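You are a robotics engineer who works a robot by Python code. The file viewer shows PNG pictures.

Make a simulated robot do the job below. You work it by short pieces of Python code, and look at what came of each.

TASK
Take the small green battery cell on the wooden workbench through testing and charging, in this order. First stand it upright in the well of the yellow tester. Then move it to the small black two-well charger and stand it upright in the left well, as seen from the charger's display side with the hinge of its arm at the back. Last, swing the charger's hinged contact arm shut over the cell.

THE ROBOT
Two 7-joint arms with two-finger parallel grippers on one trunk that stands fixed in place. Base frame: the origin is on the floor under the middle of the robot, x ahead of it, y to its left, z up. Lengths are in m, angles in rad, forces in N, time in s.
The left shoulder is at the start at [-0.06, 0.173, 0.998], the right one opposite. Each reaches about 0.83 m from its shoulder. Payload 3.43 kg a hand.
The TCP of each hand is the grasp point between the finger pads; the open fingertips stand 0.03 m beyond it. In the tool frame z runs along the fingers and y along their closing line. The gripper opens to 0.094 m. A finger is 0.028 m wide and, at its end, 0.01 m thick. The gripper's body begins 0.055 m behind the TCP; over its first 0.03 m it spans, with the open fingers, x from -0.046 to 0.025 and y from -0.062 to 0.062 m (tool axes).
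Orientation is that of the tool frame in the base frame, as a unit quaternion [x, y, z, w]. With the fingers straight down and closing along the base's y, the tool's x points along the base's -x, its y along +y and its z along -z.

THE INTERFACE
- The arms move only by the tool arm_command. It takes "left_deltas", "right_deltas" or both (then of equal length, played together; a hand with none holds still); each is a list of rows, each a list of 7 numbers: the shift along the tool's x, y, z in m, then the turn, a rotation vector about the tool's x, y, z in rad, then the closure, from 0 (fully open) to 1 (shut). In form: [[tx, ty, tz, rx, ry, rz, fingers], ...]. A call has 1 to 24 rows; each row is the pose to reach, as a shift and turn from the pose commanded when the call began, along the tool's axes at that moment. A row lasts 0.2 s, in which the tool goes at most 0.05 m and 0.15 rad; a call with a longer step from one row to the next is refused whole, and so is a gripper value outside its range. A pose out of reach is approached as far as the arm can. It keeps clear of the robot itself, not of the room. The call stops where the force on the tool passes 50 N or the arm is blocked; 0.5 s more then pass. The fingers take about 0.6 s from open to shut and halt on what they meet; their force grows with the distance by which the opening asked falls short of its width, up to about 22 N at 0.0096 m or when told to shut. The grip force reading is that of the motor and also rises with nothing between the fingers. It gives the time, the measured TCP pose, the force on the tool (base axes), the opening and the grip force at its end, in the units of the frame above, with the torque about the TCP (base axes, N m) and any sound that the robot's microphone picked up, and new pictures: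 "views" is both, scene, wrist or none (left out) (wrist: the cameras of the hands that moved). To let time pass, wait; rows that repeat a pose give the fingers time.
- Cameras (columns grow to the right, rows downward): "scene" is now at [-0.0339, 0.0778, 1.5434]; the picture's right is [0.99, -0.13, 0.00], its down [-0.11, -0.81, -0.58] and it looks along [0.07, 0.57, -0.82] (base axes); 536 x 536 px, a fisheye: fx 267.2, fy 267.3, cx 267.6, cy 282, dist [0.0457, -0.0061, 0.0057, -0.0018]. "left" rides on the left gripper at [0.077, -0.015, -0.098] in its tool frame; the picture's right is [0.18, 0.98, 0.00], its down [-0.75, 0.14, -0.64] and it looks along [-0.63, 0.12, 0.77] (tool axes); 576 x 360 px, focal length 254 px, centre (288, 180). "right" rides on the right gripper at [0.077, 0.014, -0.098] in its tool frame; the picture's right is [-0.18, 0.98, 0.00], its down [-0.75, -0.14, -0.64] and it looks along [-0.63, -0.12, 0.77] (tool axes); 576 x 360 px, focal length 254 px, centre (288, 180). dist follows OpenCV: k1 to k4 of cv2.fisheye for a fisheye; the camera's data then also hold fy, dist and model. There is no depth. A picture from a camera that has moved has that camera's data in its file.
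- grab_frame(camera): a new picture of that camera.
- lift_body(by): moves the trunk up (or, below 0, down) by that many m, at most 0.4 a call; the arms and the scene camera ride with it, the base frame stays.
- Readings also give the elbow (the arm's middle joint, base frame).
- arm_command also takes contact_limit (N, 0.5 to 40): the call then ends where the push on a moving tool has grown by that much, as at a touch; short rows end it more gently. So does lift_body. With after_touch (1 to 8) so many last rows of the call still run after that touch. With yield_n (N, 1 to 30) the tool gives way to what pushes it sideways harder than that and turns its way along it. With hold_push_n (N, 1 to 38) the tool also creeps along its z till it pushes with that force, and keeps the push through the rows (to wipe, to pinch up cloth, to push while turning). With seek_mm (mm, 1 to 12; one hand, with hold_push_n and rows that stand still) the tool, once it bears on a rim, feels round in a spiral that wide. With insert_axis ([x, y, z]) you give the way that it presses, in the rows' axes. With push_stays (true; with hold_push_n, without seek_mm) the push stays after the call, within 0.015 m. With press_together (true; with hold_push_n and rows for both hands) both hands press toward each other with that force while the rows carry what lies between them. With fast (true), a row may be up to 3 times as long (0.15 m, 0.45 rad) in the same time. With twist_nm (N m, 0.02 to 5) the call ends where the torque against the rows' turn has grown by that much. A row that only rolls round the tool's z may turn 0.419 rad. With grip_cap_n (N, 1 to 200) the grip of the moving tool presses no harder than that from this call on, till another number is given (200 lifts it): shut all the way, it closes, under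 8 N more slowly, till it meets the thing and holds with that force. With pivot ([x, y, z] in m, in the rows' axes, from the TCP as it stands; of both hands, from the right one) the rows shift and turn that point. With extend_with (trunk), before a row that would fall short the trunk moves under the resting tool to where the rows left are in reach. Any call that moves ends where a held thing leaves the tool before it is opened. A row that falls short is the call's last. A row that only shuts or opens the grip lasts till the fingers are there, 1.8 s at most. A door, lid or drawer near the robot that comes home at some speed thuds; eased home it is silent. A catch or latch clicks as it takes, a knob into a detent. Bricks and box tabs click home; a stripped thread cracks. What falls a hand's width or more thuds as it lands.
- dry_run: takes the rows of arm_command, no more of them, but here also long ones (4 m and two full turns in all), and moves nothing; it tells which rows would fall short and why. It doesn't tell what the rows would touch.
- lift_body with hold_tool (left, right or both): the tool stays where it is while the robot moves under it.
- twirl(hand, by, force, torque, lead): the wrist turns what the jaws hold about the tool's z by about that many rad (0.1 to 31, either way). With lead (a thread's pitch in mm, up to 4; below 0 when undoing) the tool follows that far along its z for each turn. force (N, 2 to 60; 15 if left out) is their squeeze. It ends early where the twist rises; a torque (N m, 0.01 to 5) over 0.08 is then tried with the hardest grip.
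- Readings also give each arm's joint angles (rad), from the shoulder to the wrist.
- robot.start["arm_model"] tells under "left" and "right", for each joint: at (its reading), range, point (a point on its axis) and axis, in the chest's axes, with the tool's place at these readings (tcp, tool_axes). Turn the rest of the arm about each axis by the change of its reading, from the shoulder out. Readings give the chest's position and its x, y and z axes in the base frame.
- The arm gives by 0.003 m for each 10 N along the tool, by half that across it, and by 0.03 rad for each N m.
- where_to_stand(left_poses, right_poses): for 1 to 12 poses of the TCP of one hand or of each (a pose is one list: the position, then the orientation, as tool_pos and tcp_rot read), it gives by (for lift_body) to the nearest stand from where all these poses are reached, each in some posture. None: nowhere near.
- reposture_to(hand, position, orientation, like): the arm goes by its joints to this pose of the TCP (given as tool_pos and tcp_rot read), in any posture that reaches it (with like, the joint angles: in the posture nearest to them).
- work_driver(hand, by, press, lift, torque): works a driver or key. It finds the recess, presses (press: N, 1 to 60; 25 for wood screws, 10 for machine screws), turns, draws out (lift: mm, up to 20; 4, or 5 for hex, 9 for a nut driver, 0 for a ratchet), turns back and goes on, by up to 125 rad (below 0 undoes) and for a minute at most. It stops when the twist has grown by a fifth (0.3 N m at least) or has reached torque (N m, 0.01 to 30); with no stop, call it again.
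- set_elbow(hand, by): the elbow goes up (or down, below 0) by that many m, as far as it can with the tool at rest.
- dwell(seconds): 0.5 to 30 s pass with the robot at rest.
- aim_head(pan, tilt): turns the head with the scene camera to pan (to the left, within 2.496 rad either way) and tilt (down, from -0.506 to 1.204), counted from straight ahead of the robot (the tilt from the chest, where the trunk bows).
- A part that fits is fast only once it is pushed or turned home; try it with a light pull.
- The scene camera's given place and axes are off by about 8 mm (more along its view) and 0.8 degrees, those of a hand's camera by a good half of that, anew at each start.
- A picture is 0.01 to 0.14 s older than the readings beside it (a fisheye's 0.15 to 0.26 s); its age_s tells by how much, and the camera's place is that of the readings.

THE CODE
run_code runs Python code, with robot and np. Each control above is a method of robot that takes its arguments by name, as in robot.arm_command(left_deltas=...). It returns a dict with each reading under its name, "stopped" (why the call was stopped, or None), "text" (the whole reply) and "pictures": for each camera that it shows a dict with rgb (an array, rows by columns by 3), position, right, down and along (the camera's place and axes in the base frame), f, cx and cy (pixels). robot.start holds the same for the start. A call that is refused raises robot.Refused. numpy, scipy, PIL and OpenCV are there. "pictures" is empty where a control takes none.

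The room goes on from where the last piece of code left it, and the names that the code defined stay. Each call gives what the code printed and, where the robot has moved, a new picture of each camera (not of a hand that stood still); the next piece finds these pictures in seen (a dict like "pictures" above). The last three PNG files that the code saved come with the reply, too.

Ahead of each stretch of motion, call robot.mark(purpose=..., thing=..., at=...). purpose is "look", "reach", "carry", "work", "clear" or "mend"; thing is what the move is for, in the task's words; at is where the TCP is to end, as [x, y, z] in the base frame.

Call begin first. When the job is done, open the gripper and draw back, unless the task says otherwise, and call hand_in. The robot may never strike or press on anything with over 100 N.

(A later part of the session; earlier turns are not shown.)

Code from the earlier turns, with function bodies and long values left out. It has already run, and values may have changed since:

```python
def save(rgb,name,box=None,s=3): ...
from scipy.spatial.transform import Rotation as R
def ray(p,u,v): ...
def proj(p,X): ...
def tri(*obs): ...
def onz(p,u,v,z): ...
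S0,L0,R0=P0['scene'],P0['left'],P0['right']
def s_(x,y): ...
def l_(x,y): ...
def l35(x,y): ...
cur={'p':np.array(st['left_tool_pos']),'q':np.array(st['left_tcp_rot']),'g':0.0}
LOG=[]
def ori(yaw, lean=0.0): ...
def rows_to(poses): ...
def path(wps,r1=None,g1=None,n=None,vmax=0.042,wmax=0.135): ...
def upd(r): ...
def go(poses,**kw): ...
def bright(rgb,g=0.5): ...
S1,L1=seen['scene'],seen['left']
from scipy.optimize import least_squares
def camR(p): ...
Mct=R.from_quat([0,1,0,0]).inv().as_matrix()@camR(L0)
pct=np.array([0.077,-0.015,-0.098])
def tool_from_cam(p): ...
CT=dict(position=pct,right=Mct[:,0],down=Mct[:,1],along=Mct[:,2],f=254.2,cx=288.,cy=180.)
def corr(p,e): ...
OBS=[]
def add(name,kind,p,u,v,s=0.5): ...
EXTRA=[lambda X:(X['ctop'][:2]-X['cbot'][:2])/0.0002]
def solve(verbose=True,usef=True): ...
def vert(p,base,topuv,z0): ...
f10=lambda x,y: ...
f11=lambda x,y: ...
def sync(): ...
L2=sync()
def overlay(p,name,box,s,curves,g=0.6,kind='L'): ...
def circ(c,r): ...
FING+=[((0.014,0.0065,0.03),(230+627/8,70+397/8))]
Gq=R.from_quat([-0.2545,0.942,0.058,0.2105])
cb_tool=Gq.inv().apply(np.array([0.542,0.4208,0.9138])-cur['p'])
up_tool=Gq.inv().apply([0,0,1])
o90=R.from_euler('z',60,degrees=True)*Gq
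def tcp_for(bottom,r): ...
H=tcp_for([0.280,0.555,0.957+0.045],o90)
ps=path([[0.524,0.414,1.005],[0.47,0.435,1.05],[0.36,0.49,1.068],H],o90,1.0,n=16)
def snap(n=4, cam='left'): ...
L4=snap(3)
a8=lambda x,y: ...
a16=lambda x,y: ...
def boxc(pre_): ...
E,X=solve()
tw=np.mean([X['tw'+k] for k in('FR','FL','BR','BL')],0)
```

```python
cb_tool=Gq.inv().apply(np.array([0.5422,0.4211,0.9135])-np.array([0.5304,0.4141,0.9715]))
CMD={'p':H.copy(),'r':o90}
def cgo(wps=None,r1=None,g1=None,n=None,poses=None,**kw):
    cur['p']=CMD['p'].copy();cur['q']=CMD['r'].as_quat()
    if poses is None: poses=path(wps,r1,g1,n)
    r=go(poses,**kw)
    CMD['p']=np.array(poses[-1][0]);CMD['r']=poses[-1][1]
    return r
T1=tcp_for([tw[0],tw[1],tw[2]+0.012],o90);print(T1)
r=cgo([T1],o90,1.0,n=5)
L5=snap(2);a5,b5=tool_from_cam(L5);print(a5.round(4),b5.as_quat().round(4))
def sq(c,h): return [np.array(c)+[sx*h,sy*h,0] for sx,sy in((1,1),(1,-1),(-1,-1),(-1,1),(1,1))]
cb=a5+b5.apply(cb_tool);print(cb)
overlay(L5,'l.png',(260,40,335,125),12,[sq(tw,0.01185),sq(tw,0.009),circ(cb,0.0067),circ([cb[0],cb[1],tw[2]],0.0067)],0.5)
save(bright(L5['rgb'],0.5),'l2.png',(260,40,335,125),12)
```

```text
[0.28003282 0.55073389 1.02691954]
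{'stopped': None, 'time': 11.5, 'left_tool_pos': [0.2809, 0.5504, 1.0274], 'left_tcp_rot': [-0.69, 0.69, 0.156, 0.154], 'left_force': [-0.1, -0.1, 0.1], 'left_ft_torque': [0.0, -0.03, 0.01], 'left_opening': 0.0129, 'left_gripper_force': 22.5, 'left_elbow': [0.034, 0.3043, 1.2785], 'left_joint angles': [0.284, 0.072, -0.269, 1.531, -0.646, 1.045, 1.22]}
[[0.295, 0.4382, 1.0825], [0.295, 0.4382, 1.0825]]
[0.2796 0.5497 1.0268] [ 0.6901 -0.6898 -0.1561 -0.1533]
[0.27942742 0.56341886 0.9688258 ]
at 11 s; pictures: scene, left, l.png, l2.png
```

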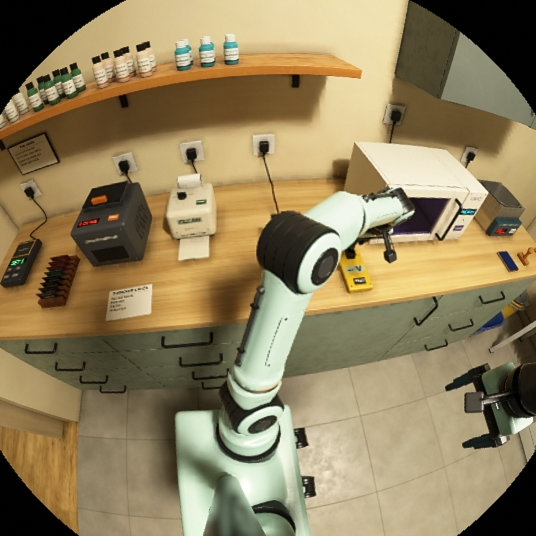

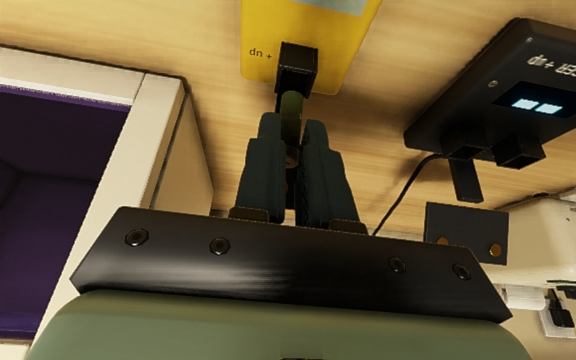

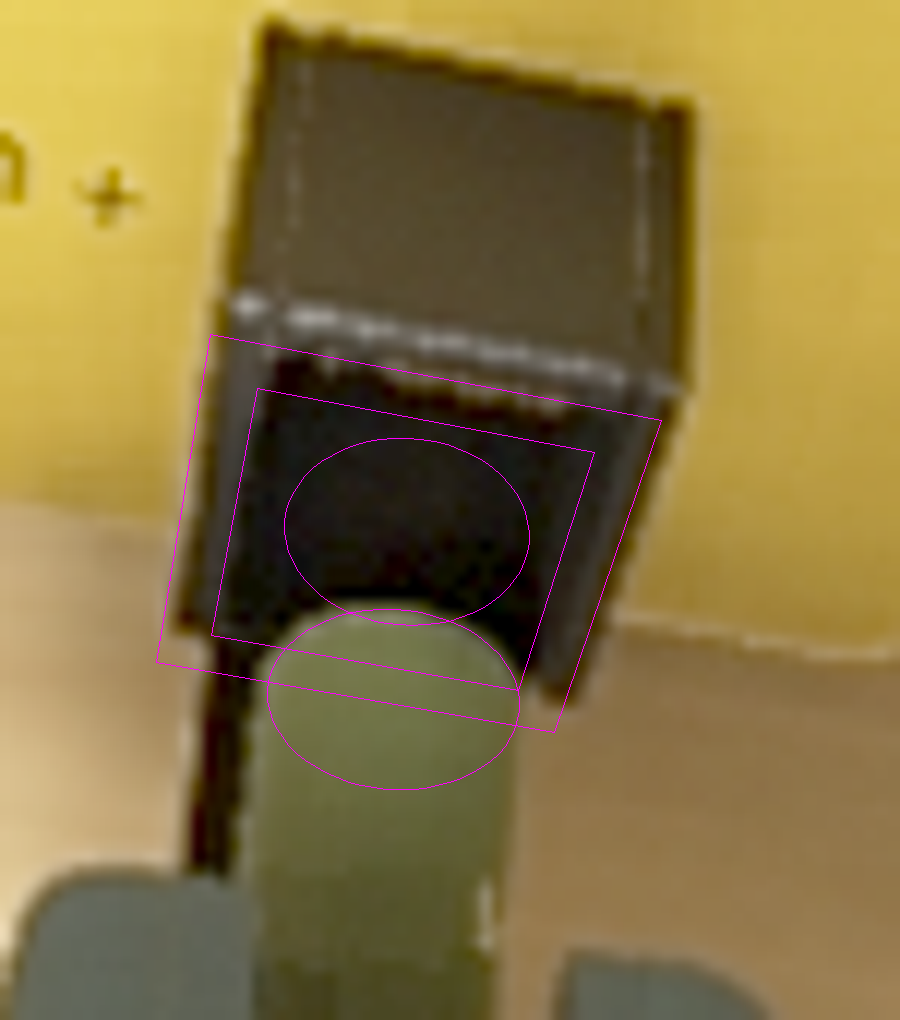

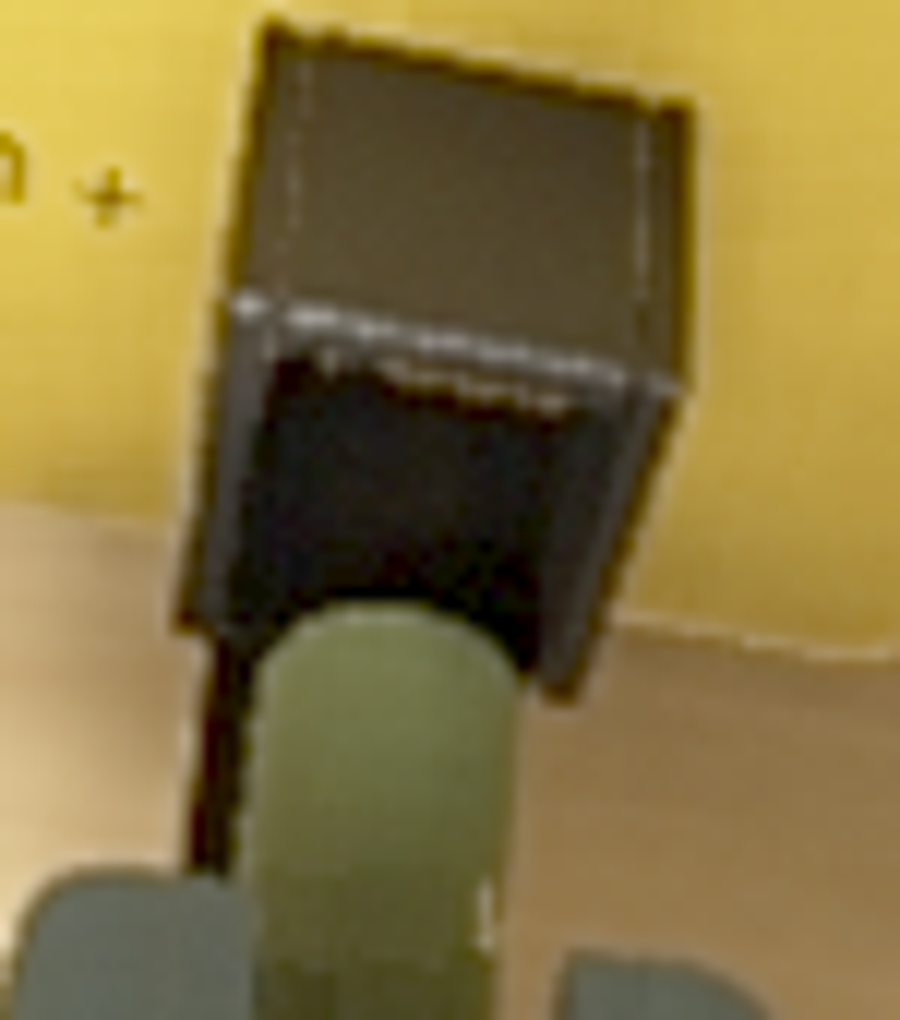

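```python
def setpose(p,pos,rot):
    M=rot.as_matrix()@Mct
    p['position']=np.array(pos)+rot.apply(pct);p['right'],p['down'],p['along']=M.T
def fuse(p,cmdp,cmdr,read):
    a,b=tool_from_cam(p)
    pos=(3*np.array(cmdp)+a+np.array(read['left_tool_pos']))/5
    rot=R.from_quat([cmdr.as_quat(),b.as_quat(),read['left_tcp_rot']]).mean([3,1,1])
    setpose(p,pos,rot);return pos,rot
print(fuse(L4,H,o90,LOG[-2])[0],fuse(L5,T1,o90,LOG[-1])[0])
a12=lambda x,y:(260+x/12,40+y/12)
for n,uv in dict(twFRb=(260,17),twFLb=(698,102),twFR=(222,295),twFL=(692,392),twBR=(172,630),twBL=(575,707)).items(): add(n,'L',L5,*a12(*uv),0.4)
def solve(verbose=True,show=None):
    names=sorted({o_[0] for o_ in OBS})
    pics=[];[pics.append(id(o_[2])) for o_ in OBS if o_[1]=='L' and id(o_[2]) not in pics]
    X0=[]
    for n in names:
        ob=[(o_[2],o_[3],o_[4]) for o_ in OBS if o_[0]==n]
        X0.append(X[n] if n in X else (tri(*ob)[0] if len(ob)>1 else onz(*ob[0],0.96)))
    m=22+6*len(pics)
    def un(x): return {k:x[6*i:6*i+6] for i,k in enumerate('LRS')},x[18:22],{n:x[m+3*i:m+3+3*i] for i,n in enumerate(names)},{k:x[22+6*i:28+6*i] for i,k in enumerate(pics)}
    def res(x):
        E,fp,X,D=un(x);r=[];cache={}
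        for n,k,p,u,v,s in OBS:
            if id(p) not in cache: cache[id(p)]=corr(p,E[k]+D.get(id(p),0))
            r+=list((proj(cache[id(p)],X[n])-[u,v])/s)
        c=corr(CT,E['L'])
        for Xf,uv in FING:
            Xf=np.array(Xf)+[np.sign(Xf[0])*fp[0]+fp[3],np.sign(Xf[1])*fp[1],fp[2]]
            r+=list((proj(c,Xf)-uv)/0.7)
        r+=list(fp/[0.001,0.0007,0.0007,0.0004])
        for k,sp,sr in(('L',0.003,0.006),('R',0.003,0.006),('S',0.006,0.01)): r+=list(E[k][:3]/sp)+list(E[k][3:]/sr)
        for k in D:
            s=0.0007 if k in(id(L0),id(L1),id(L2)) else 0.0003
            r+=list(D[k][:3]/s)+list(D[k][3:]/(s*3))
        for f in EXTRA: r+=list(np.atleast_1d(f(X)))
        return np.array(r)
    s=least_squares(res,np.r_[np.zeros(m),np.ravel(X0)],x_scale=0.001)
    E_,fp,X_,D=un(s.x);sd=un(np.sqrt(np.diag(np.linalg.pinv(s.jac.T@s.jac))))
    if verbose:
        print('cost',round(2*s.cost,1),'n',len(s.fun)-len(s.x),'fp',fp.round(4))
        print('L',E_['L'].round(4),sd[0]['L'].round(4))
        for n in X_:
            if show is None or n.startswith(show): print(n,X_[n].round(4),sd[2][n].round(4))
        print('big',[(OBS[i][0],i,s.fun[2*i:2*i+2].round(1)) for i in range(len(OBS)) if np.abs(s.fun[2*i:2*i+2]).max()>2])
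    return E_,X_
E,X=solve(show=('tw','c'))
tw=np.mean([X['tw'+k] for k in('FR','FL','BR','BL')],0);print('tester well',tw)
a5,b5=tool_from_cam(L5);cb=a5+b5.apply(cb_tool);print('cell foot',cb)
overlay(L5,'l.png',(260,40,335,125),12,[sq(tw,0.01185),sq(tw,0.009),circ(cb,0.0067),circ([cb[0],cb[1],tw[2]],0.0067)],0.5)
```

```text
[0.280287   0.54188484 1.05953369] [0.28012869 0.55045051 1.02699453]
cost 26.3 n 72 fp [-0.0005  0.0012 -0.0001  0.    ]
L [-0.0007  0.0018  0.0008 -0.0024  0.0016  0.0009] [0.0006 0.0008 0.0011 0.0035 0.0036 0.0024]
cbot [0.5424 0.421  0.9126] [0.0026 0.0019 0.0034]
ctop [0.5424 0.4211 0.9597] [0.0026 0.0019 0.0025]
twBL [0.2679 0.5755 0.9567] [0.0005 0.0019 0.0022]
twBR [0.2918 0.5755 0.9566] [0.0004 0.0019 0.0022]
twFL [0.268  0.5517 0.9569] [0.0005 0.0016 0.0022]
twFLb [0.268  0.5516 0.9356] [0.0005 0.0016 0.0026]
twFR [0.292  0.5517 0.9567] [0.0003 0.0016 0.0022]
twFRb [0.292  0.5517 0.9356] [0.0003 0.0016 0.0026]
big []
tester well [0.27993881 0.56359552 0.95671113]
cell foot [0.27995904 0.56419882 0.96900147]
at 11 s; pictures: l.png
```

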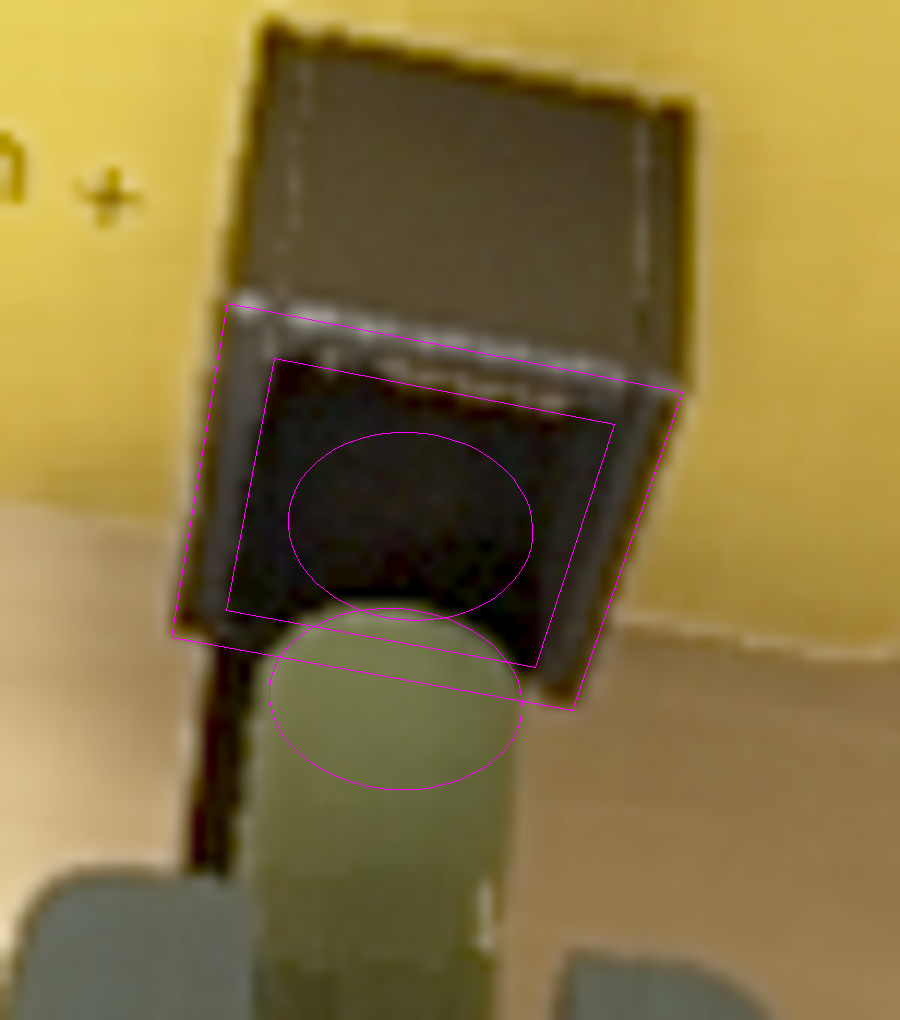

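```python
T2=T1+[-0.0003,-0.0004,0];T2[2]=0.9330+0.058
zs=[1.022,1.017,1.012,1.007,1.002,0.999,0.997,0.9955,0.994,0.9925,0.991]
r=cgo(poses=[(np.array([T2[0],T2[1],z]),o90,1.0) for z in zs],contact_limit=4)
print(r['text'])
L6=snap(2);a6,b6=tool_from_cam(L6);print(a6.round(4),b6.as_quat().round(4),a6+b6.apply(cb_tool))
save(bright(L6['rgb'],0.5),'l.png',(245,60,345,180),9)
```

```text
{'stopped': "stopped in row 4 (left hand): the force on the tool changed by as much as was asked; the commanded pose now lies on the row's line, as far along as the tool got", 'time': 12.8, 'left_tool_pos': [0.28, 0.5513, 1.0178], 'left_tcp_rot': [-0.69, 0.69, 0.156, 0.154], 'left_force': [-0.1, 0.6, -0.1], 'left_ft_torque': [0.0, -0.04, -0.01], 'left_opening': 0.0129, 'left_gripper_force': 22.2, 'left_elbow': [0.0359, 0.3052, 1.2775], 'left_joint angles': [0.29, 0.075, -0.274, 1.555, -0.651, 1.016, 1.232]}
time: 12.8
left_tool_pos: [0.28, 0.5513, 1.0178]
left_tcp_rot: [-0.69, 0.69, 0.156, 0.154]
left_force: [-0.1, 0.6, -0.1]
left_ft_torque: [0.0, -0.04, -0.01]
left_opening: 0.0129
left_gripper_force: 22.2
left_joint angles: [0.29, 0.075, -0.274, 1.555, -0.651, 1.016, 1.232]
left_elbow: [0.0359, 0.3052, 1.2775]
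right_tool_pos: [0.2929, 0.0533, 1.1496]
right_tcp_rot: [0.001, 1.0, 0.0, 0.001]
right_force: [-0.1, -0.8, -0.7]
right_ft_torque: [0.03, 0.03, -0.02]
right_opening: 0.0941
right_gripper_force: 0.0
right_joint angles: [-0.703, 0.415, 0.255, 1.215, -0.429, 1.716, 0.902]
right_elbow: [0.0997, -0.1649, 1.2792]
left joints allow a turn about the tool's z of: [4.189, -1.745]
trunk travel left (down, up): [-0.275, 0.06]
chest position: [-0.0889, 0.0003, 1.0023]
chest axes: [[0.9891, 0.0, -0.1472], [0.0, 1.0, 0.0], [0.1472, 0.0, 0.9891]]
head pan, tilt: [1.442, 0.955]
stopped in row 4 (left hand): the force on the tool changed by as much as was asked; the commanded pose now lies on the row's line, as far along as the tool got
[[0.2943, 0.4401, 1.0722], [0.2943, 0.4401, 1.0722]]
[0.2789 0.5515 1.0165] [ 0.6905 -0.6894 -0.1558 -0.1537] [0.27875988 0.56530811 0.95850952]
at 13 s; pictures: scene, left, l.png
```

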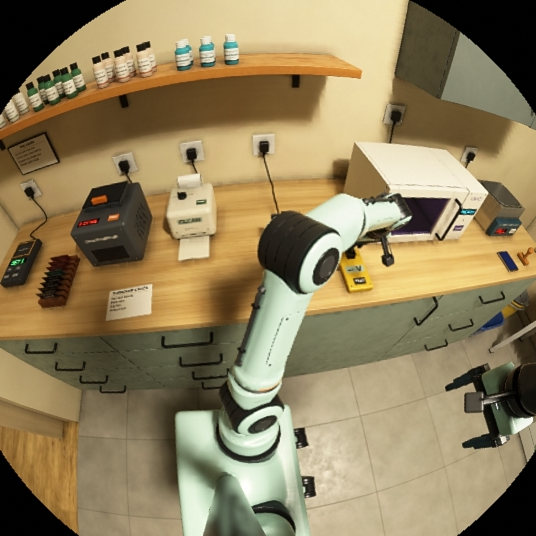

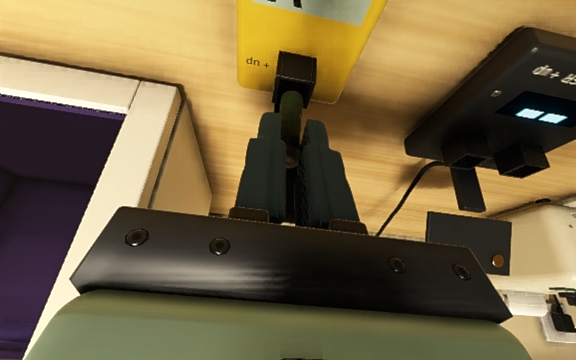

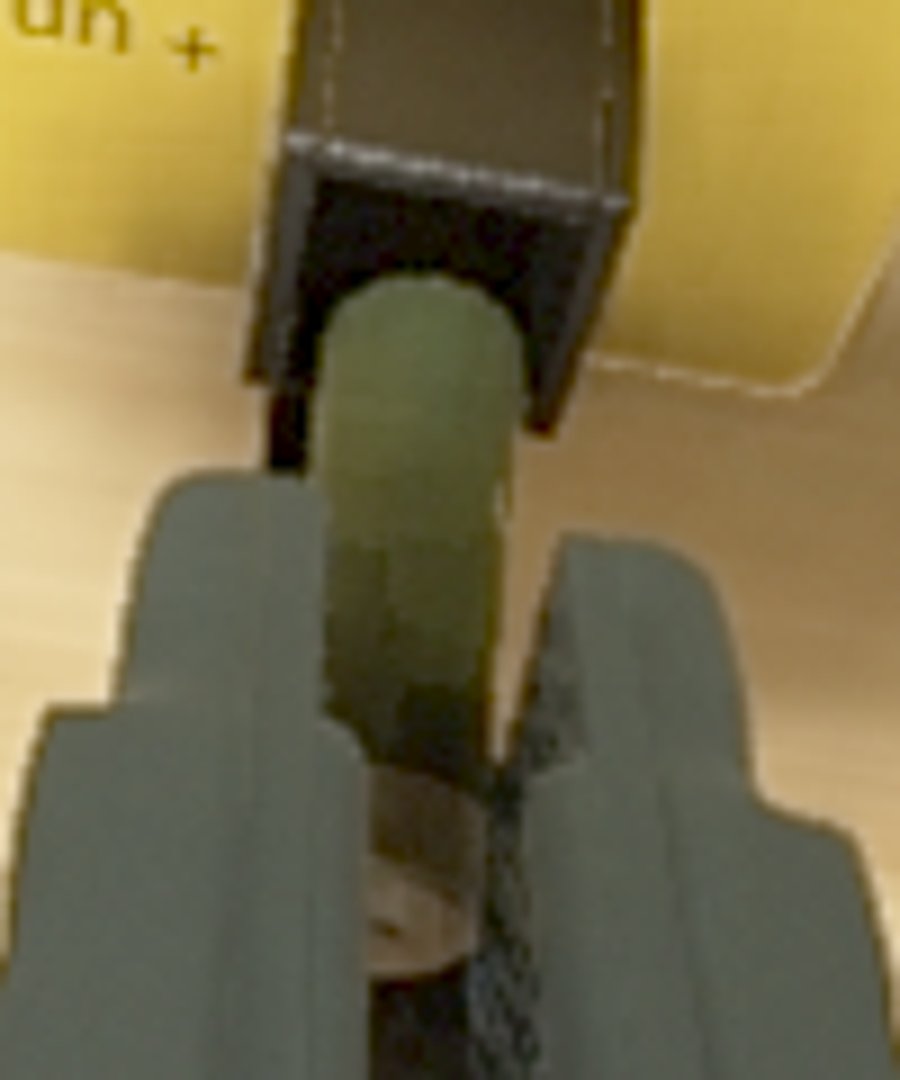

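```python
r6=LOG[-1]
setpose(L6,(a6+np.array(r6['left_tool_pos'])+np.array([T2[0],T2[1],1.0172]))/3,o90)
a6,b6=tool_from_cam(L6);print(a6)
c6=corr(L6,E['L']);a9=lambda x,y:(245+x/9,60+y/9)
for z in (0.957,0.959):
    cs=np.array([onz(c6,*a9(*uv),z) for uv in((277,133),(641,203),(243,382),(553,440))]);print(cs,cs.mean(0))
    for dz in (0,0.001):
        pts=np.array([onz(c6,*a9(*uv),z+dz) for uv in((322,340),(340,305),(375,282),(425,271),(475,285),(510,317),(526,360))])
        s=least_squares(lambda c:np.hypot(pts[:,0]-c[0],pts[:,1]-c[1])-0.0067,[.28,.565]);print(z,dz,s.x.round(4),(s.x-cs.mean(0)[:2]).round(4),s.fun.round(4))
save(bright(L6['rgb'],0.35),'l.png',(265,45,325,115),15)
```

```text
[0.27954885 0.5510574  1.01716584]
[[0.2925 0.5506 0.957 ]
 [0.2682 0.5506 0.957 ]
 [0.292  0.5742 0.957 ]
 [0.2683 0.5745 0.957 ]] [0.28025  0.562475 0.957   ]
0.957 0 [0.2797 0.5667] [-0.0006  0.0043] [ 0.0007  0.0002 -0.0001  0.0002  0.0001 -0.      0.0008]
0.957 0.001 [0.2798 0.5658] [-0.0004  0.0033] [ 0.0007  0.     -0.0001  0.0002  0.0001 -0.0001  0.0007]
[[0.2925 0.5487 0.959 ]
 [0.2686 0.5487 0.959 ]
 [0.292  0.5719 0.959 ]
 [0.2688 0.5722 0.959 ]] [0.280475 0.560375 0.959   ]
0.959 0 [0.2799 0.5647] [-0.0006  0.0044] [ 0.0006  0.0001 -0.0001  0.0001  0.     -0.      0.0006]
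0.959 0.001 [0.28   0.5637] [-0.0004  0.0034] [ 0.0005  0.     -0.0001  0.0002  0.     -0.0001  0.0005]
at 13 s; pictures: l.png
```

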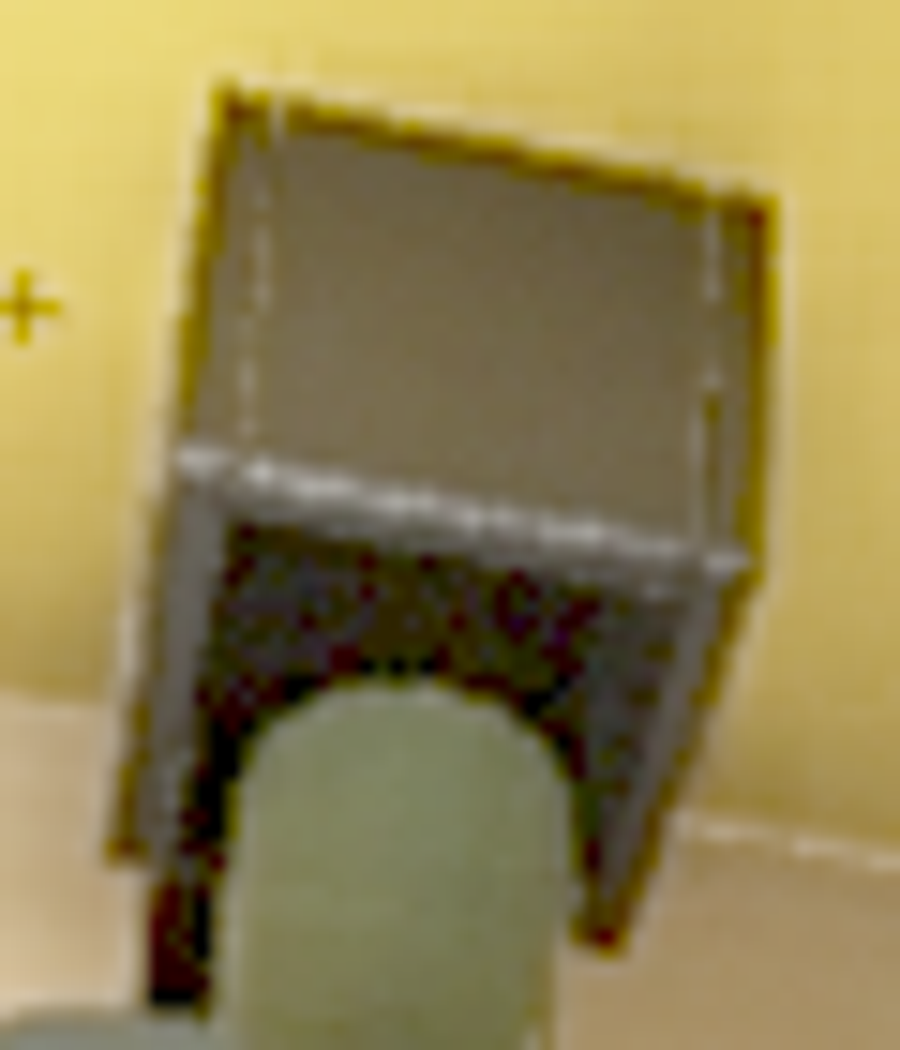

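```python
CMD['p']=a6.copy()
robot.mark(purpose="carry",thing="green battery cell into the tester's well",at=[0.280,0.5474,0.996])
xy=a6[:2]+[0.0004,-0.0037]
ps=[(np.array([a6[0]+0.0002,a6[1]-0.002,a6[2]+0.001]),o90,1.0),(np.r_[xy,a6[2]+0.001],o90,1.0)]
ps+=[(np.r_[xy,z],o90,1.0) for z in (1.0155,1.012,1.008,1.004,1.0005,0.998,0.9965,0.995,0.9935,0.992)]
r=cgo(poses=ps,contact_limit=4)
L7=snap(2);a7,b7=tool_from_cam(L7);print(a7.round(4),b7.as_quat().round(4))
save(bright(L7['rgb'],0.5),'l.png',(235,10,375,180),6)
```

```text
{'stopped': "stopped in row 12 (left hand): the force on the tool changed by as much as was asked; the commanded pose now lies on the row's line, as far along as the tool got", 'time': 15.9, 'left_tool_pos': [0.2795, 0.5461, 0.9959], 'left_tcp_rot': [-0.69, 0.69, 0.156, 0.154], 'left_force': [0.0, -0.2, 0.4], 'left_ft_torque': [-0.01, 0.01, 0.02], 'left_opening': 0.0129, 'left_gripper_force': 22.0, 'left_elbow': [0.0386, 0.306, 1.2729], 'left_joint angles': [0.29, 0.089, -0.281, 1.614, -0.674, 0.955, 1.278]}
[[0.2943, 0.4355, 1.0512], [0.2943, 0.4355, 1.0512]]
[0.2789 0.547  0.9956] [ 0.6905 -0.6893 -0.1561 -0.1541]
at 16 s; pictures: scene, left, l.png
```

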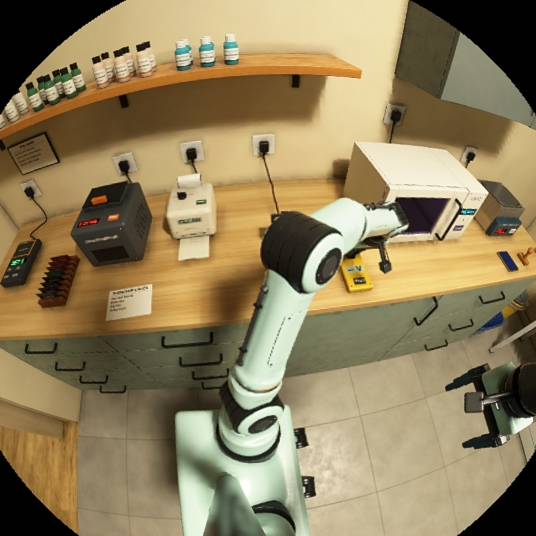

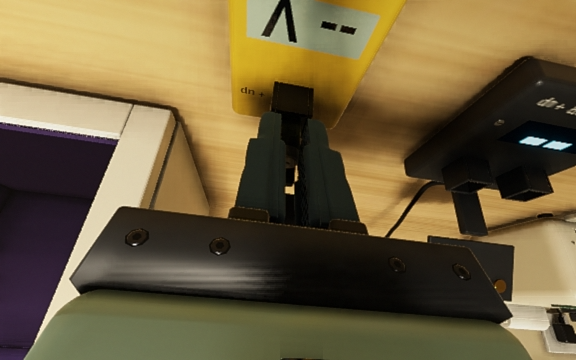

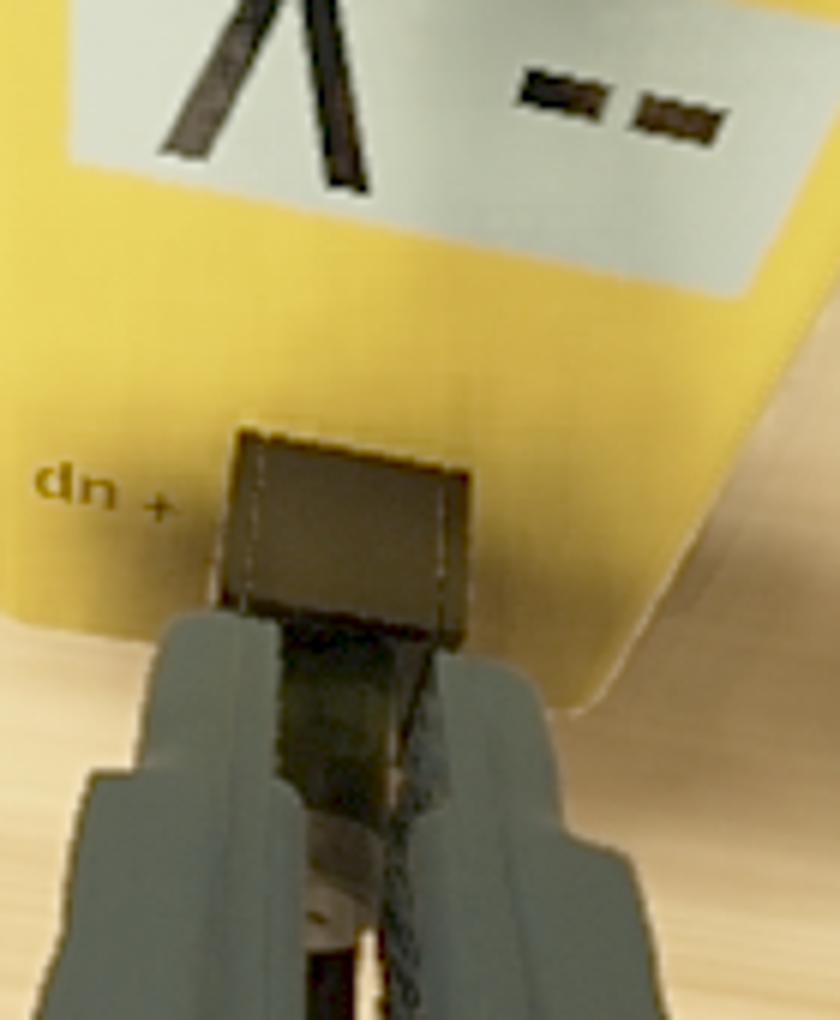

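```python
setpose(L7,(a7+np.array(LOG[-1]['left_tool_pos'])+np.r_[xy,0.9958])/3,o90);a7,b7=tool_from_cam(L7)
CMD['p']=a7.copy()
robot.mark(purpose="clear",thing="green battery cell standing in the tester's well",at=[float(v) for v in a7])
r=cgo(poses=[(a7,o90,0.85),(a7,o90,0.7),(a7,o90,0.55)])
r=robot.dwell(seconds=2.0);print(r['left_force'],r['left_opening'],r.get('sound'))
L8=snap(2)
save(bright(L8['rgb'],0.55),'l.png',(215,0,405,200),5)
```

```text
{'stopped': None, 'time': 16.9, 'left_tool_pos': [0.2816, 0.5463, 0.9956], 'left_tcp_rot': [-0.69, 0.69, 0.156, 0.154], 'left_force': [-0.5, 0.7, 0.3], 'left_ft_torque': [-0.01, -0.02, -0.01], 'left_opening': 0.0418, 'left_gripper_force': 0.1, 'left_elbow': [0.0392, 0.308, 1.2738], 'left_joint angles': [0.29, 0.091, -0.279, 1.611, -0.674, 0.956, 1.278]}
[0.6, -0.6, -1.2] 0.0418 None
[[0.2961, 0.436, 1.0527], [0.2961, 0.436, 1.0527]]
at 19 s; pictures: scene, left, l.png
```

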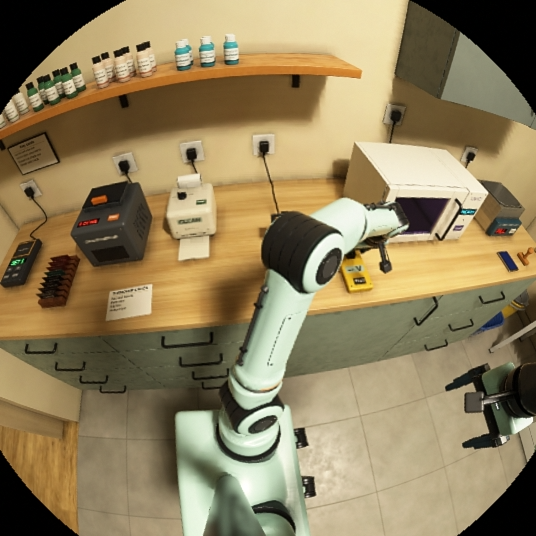

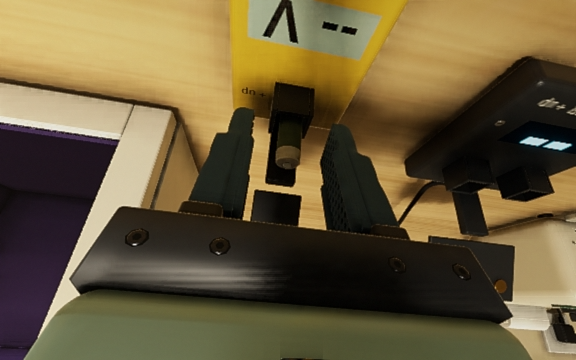

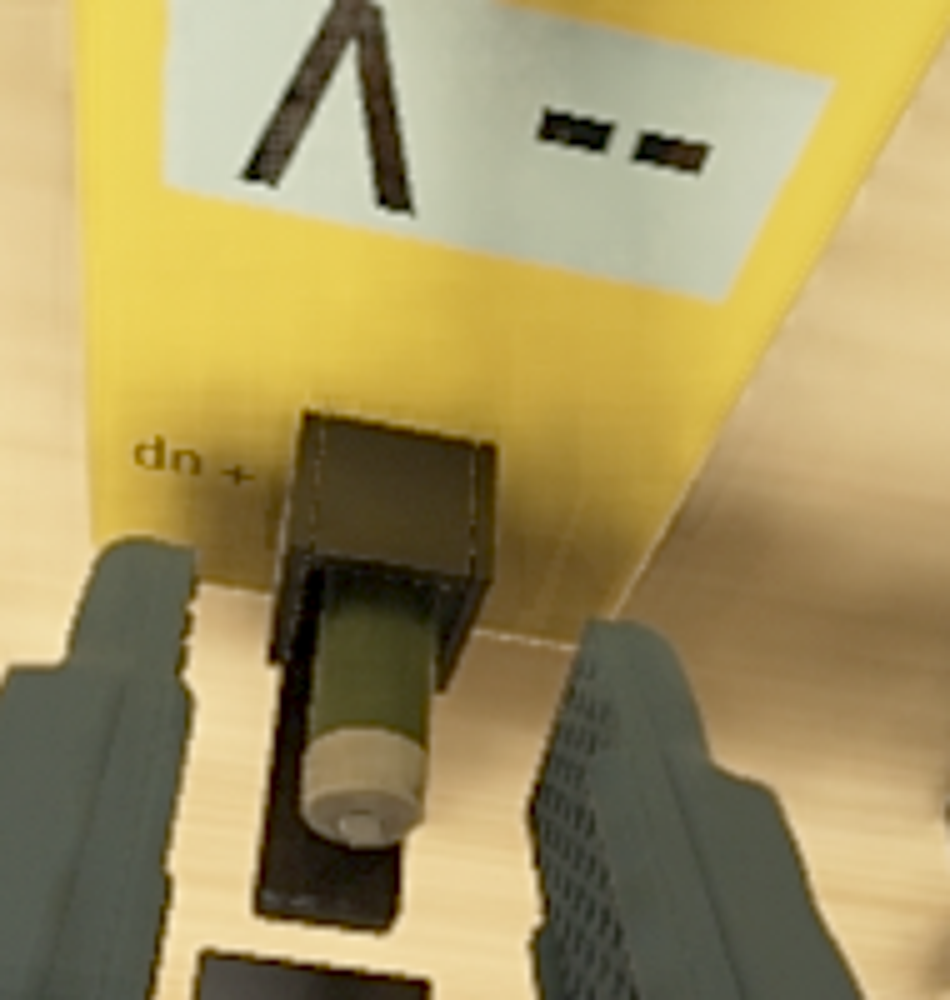

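```python
a8_,b8_=tool_from_cam(L8);print(a8_,a7)
setpose(L7,(3*a7+a8_+np.array(LOG[-1]['left_tool_pos']))/5,o90);a7,b7=tool_from_cam(L7);setpose(L8,a7,o90);print(a7)
save(bright(L5['rgb'],0.45),'l.png',(410,115,560,275),7)
save(bright(L8['rgb'],0.45),'l2.png',(415,145,565,305),7)
save(bright(L8['rgb'],0.5),'l3.png',(250,70,330,200),9)
```

```text
[0.28058021 0.54741841 0.99699476] [0.27945548 0.54682152 0.99577815]
[0.28010933 0.5468366  0.99598584]
at 19 s; pictures: l.png, l2.png, l3.png
```

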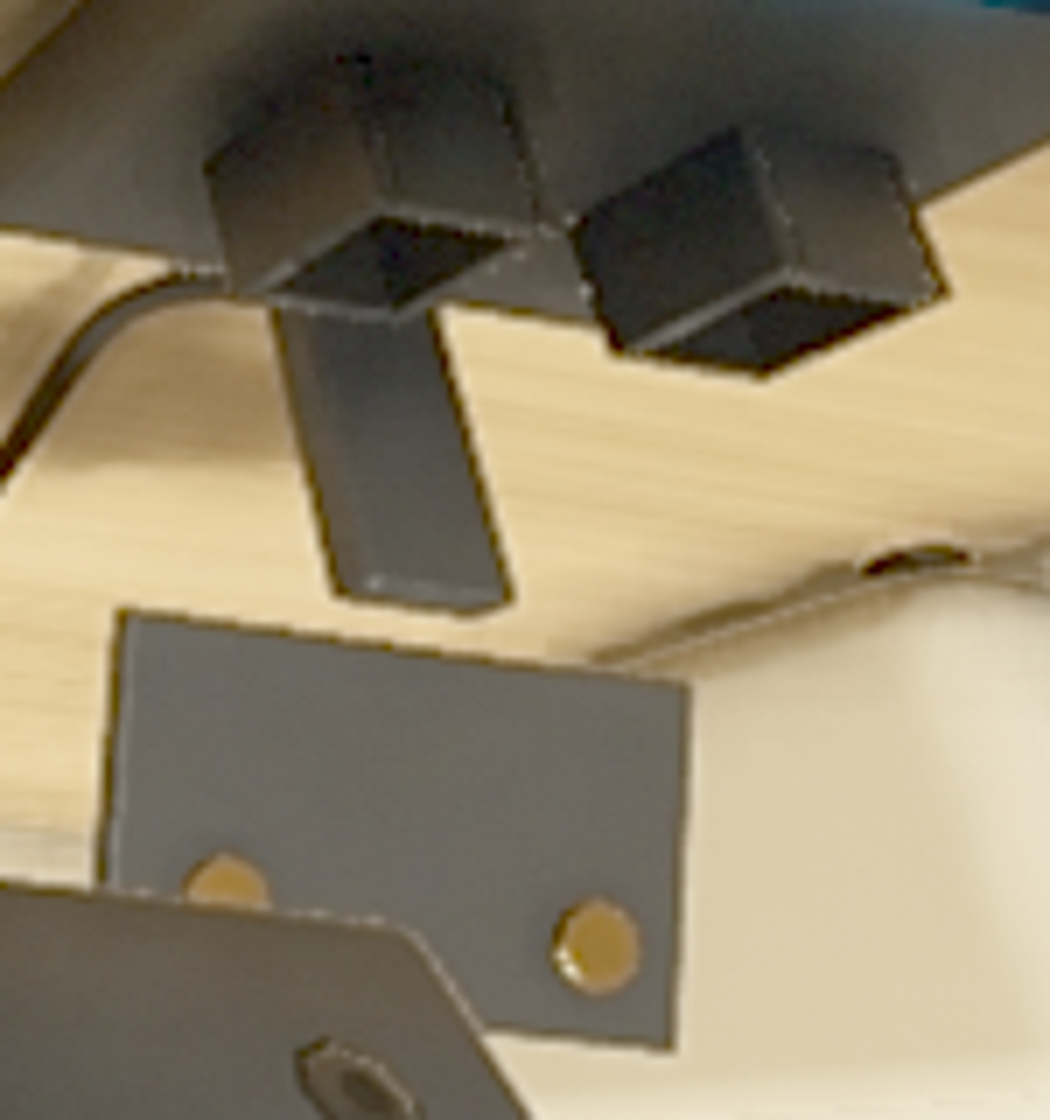

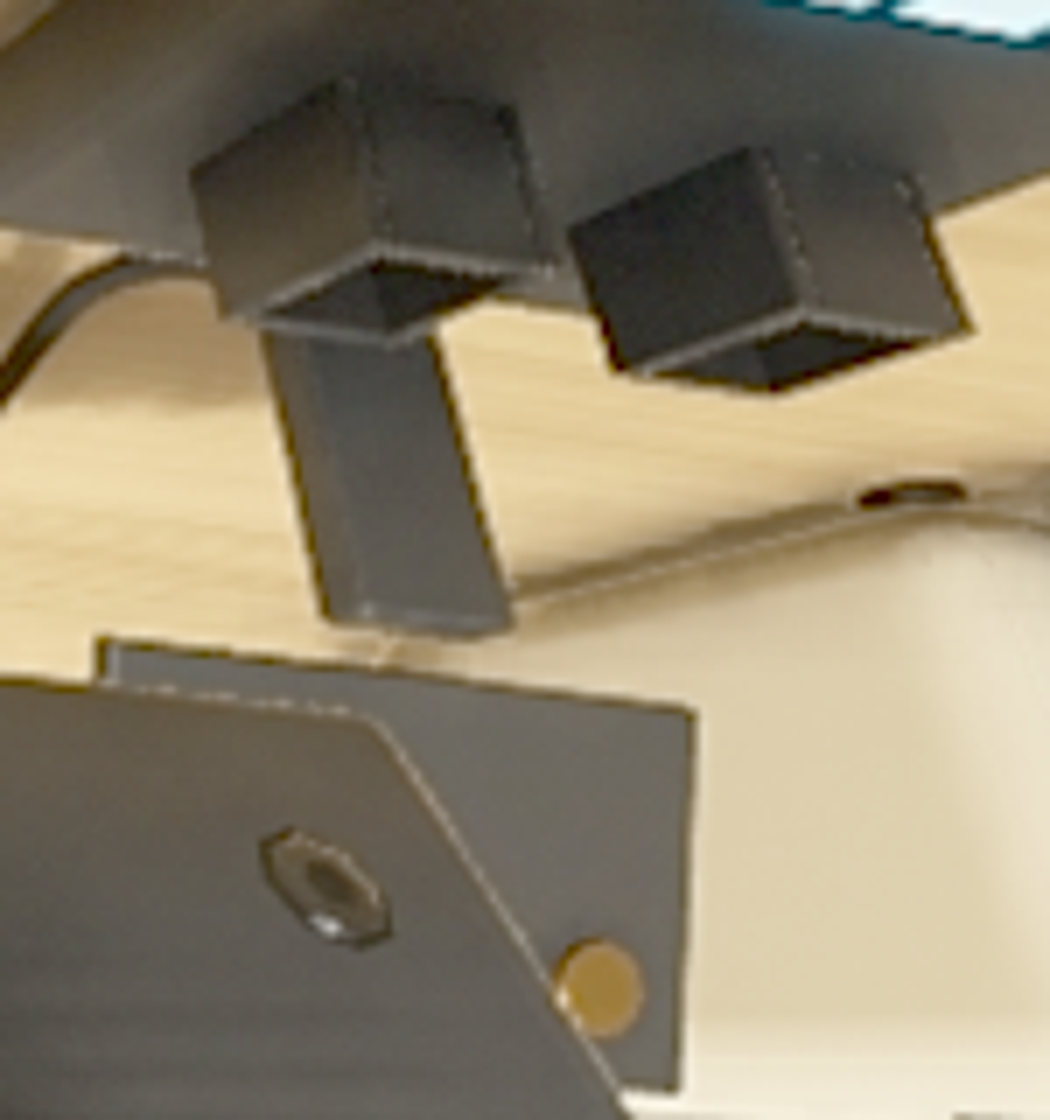

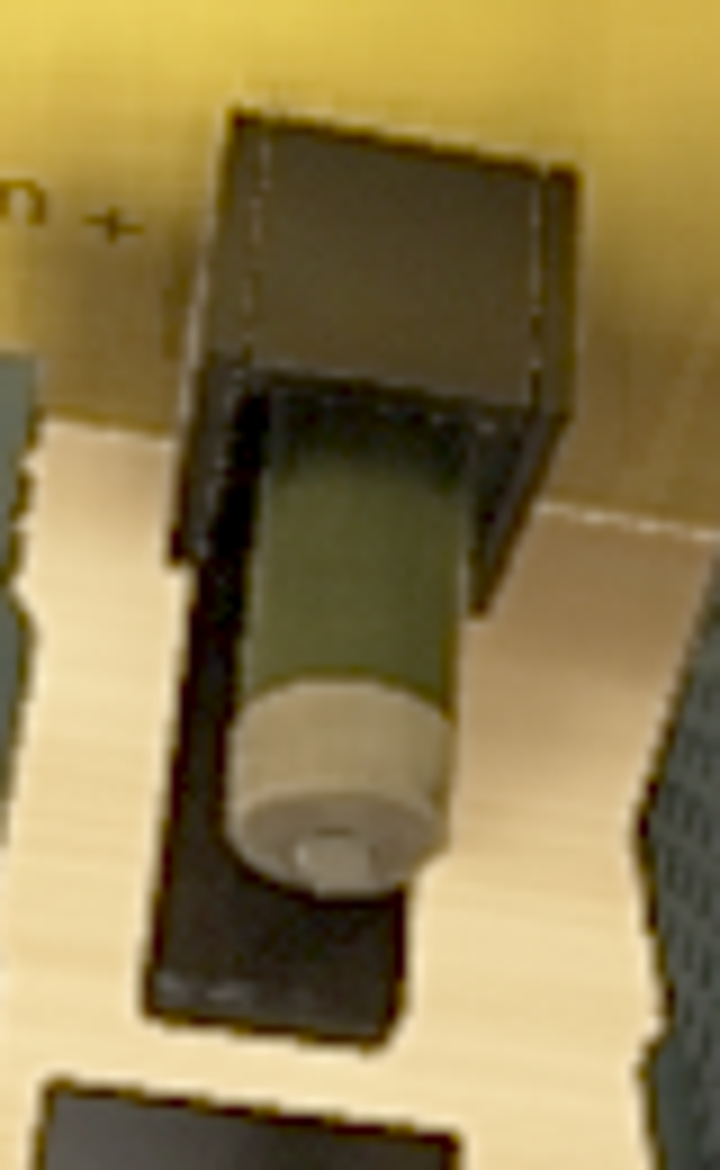

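```python
def addc(p,off,s,d,kind='L',sig=0.5):
    for n,uv in d.items(): add(n,kind,p,off[0]+uv[0]/s,off[1]+uv[1]/s,sig)
addc(L4,(420,90),10,dict(cwFRb=(770,212),cwFLb=(968,250),cwFR=(828,390),cwFL=(1043,428),cwBL=(815,555),cwBR=(612,515)))
addc(L5,(410,115),7,dict(cwFRb=(740,128),cwFLb=(893,155),cwFR=(786,268),cwFL=(953,294),cwBL=(765,380),cwBR=(612,353),lidHR=(130,610),lidHL=(692,685),lidTL=(675,1052),lidcL=(597,947),poFL=(514,600),poBR=(337,597)))
addc(L8,(415,145),7,dict(cwFRb=(755,147),cwFLb=(912,177),cwFR=(803,307),cwFL=(976,332),cwBL=(778,396),cwBR=(615,374),lidHR=(112,637),lidHL=(697,710),lidTL=(680,1092),lidcL=(600,988),poFL=(514,627),poBR=(325,622)))
addc(L4,(390,70),7,dict(lidHR=(197,742),lidHL=(718,820),lidTR=(170,1085),lidTL=(697,1150),lidcR=(283,1005),lidcL=(627,1052),poFL=(549,733),poBR=(388,733)))
addc(S1,(255,200),11,dict(lidcL=(238,210),lidcR=(447,190)),'S',0.5)
addc(S1,(255,200),11,dict(lidHL=(180,333),lidHR=(500,303),lidTL=(180,165),lidTR=(495,140)),'S',1.0)
addc(L8,(250,70),9,dict(twFRb=(228,104),twFLb=(586,170),twBR=(166,562),twFL=(573,415)),sig=0.5)
addc(L6,(245,60),9,dict(twFR=(277,133),twFL=(641,203),twBR=(243,382),twBL=(553,440)),sig=0.5)
EXTRA.append(boxc('cw'))
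EXTRA.append(lambda X:np.array([X['lidHL'][2]-X['lidHR'][2],X['lidTL'][2]-X['lidTR'][2],X['lidcL'][2]-X['lidcR'][2]])/0.0003)
E,X=solve(show=('tw','c','lid','po'))
tw=np.mean([X['tw'+k] for k in('FR','FL','BR','BL')],0);cw=np.mean([X['cw'+k] for k in('FR','FL','BR','BL')],0);print(tw,cw,a7)
```

```text
cost 47.6 n 149 fp [-0.0005  0.0012 -0.      0.    ]
L [-0.0006  0.0018  0.0007 -0.0028  0.001   0.0001] [0.0006 0.0007 0.001  0.0031 0.0034 0.0022]
cbot [0.5424 0.421  0.9126] [0.0026 0.0019 0.0034]
ctop [0.5424 0.4211 0.9597] [0.0026 0.0019 0.0025]
cwBL [0.0527 0.6151 0.9576] [0.0021 0.0016 0.0014]
cwBR [0.076  0.6151 0.9575] [0.0019 0.0016 0.0014]
cwFL [0.0527 0.5919 0.9576] [0.0021 0.0014 0.0014]
cwFLb [0.0528 0.5919 0.9368] [0.0021 0.0014 0.0015]
cwFR [0.076  0.5918 0.9576] [0.0019 0.0014 0.0014]
cwFRb [0.0758 0.5917 0.9369] [0.0019 0.0014 0.0015]
lidHL [0.0463 0.642  0.9921] [0.0023 0.0019 0.0012]
lidHR [0.1327 0.6425 0.9921] [0.0016 0.0019 0.0012]
lidTL [0.0478 0.6579 1.0397] [0.0024 0.0022 0.0011]
lidTR [0.1328 0.6589 1.0397] [0.0017 0.0023 0.0011]
lidcL [0.0628 0.6514 1.0282] [0.0019 0.0018 0.0011]
lidcR [0.1185 0.6514 1.0282] [0.0015 0.0019 0.0011]
poBR [0.1024 0.6403 0.987 ] [0.0026 0.0028 0.0016]
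poFL [0.0813 0.6336 0.9868] [0.0029 0.0026 0.0016]
twBL [0.2679 0.5758 0.9561] [0.0004 0.0013 0.0013]
twBR [0.292  0.5759 0.9559] [0.0003 0.0013 0.0013]
twFL [0.268  0.5519 0.9563] [0.0003 0.0011 0.0013]
twFLb [0.268  0.5518 0.9352] [0.0004 0.0011 0.0015]
twFR [0.2922 0.5519 0.9561] [0.0003 0.0011 0.0013]
twFRb [0.2922 0.5519 0.9352] [0.0003 0.0011 0.0015]
big []
[0.2800356  0.56388572 0.95610762] [0.06435818 0.60347328 0.95756096] [0.28010933 0.5468366  0.99598584]
at 19 s; pictures: none, as the robot has not moved
```

```python
c8=corr(L8,E['L']);print('cell top',onz(c8,250+338/9,70+838/9,0.982))
robot.mark(purpose="reach",thing="green battery cell in the tester",at=[float(v) for v in a7])
CMD['p']=a7.copy()
r=cgo(poses=[(a7,o90,0.7),(a7,o90,0.8),(a7,o90,1.0)])
L9=snap(2)
save(bright(L9['rgb'],0.5),'l.png',(250,70,330,200),9)
off=a7-tw;print(off)
C1=cw+off;C1[2]=cw[2]+0.0607+0.013;print(C1)
ps=[(a7+[0,0,dz],o90,1.0) for dz in (0.004,0.013,0.026)]
cur['p']=ps[-1][0].copy();cur['q']=o90.as_quat()
from scipy.interpolate import PchipInterpolator
W=np.array([ps[-1][0],a7+[-0.003,0,0.042],[0.255,0.547,1.055],[0.20,0.555,1.06],[0.12,0.576,1.056],[0.075,0.585,1.044],C1])
d=np.r_[0,np.cumsum(np.linalg.norm(np.diff(W,axis=0),axis=1))];f=PchipInterpolator(d,W)
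stp=np.array([15,18,24,30,32,32,30,26,20,13,7,3.]);s=np.cumsum(stp)/stp.sum()*d[-1]
ps+=[(f(x),o90,1.0) for x in s]
for p,_,_ in ps: print(p.round(4))
cur['p']=a7.copy();print(robot.dry_run(left_deltas=rows_to(ps))['text'])
```

```text
cell top [0.2792 0.5657 0.982 ]
{'stopped': None, 'time': 20.4, 'left_tool_pos': [0.2812, 0.5464, 0.9957], 'left_tcp_rot': [-0.69, 0.69, 0.156, 0.154], 'left_force': [-0.6, 0.8, 0.1], 'left_ft_torque': [-0.01, -0.03, 0.0], 'left_opening': 0.0131, 'left_gripper_force': 22.3, 'left_elbow': [0.0392, 0.308, 1.2738], 'left_joint angles': [0.29, 0.091, -0.279, 1.611, -0.674, 0.956, 1.278]}
[[0.2961, 0.436, 1.0527], [0.2961, 0.436, 1.0527]]
[ 7.37255445e-05 -1.70491212e-02  3.98782226e-02]
[0.0644319  0.58642416 1.03126096]
[0.2801 0.5468 1.    ]
[0.2801 0.5468 1.009 ]
[0.2801 0.5468 1.022 ]
[0.2775 0.5468 1.0368]
[0.2659 0.5469 1.0501]
[0.2439 0.5477 1.0569]
[0.2141 0.5523 1.0597]
[0.1829 0.5588 1.0598]
[0.1524 0.5673 1.0585]
[0.1239 0.5751 1.0563]
[0.0983 0.5807 1.0525]
[0.0798 0.5842 1.0464]
[0.0703 0.5857 1.0399]
[0.0661 0.5862 1.034 ]
[0.0644 0.5864 1.0313]
every row is in reach
at 20 s; pictures: scene, left, l.png
```

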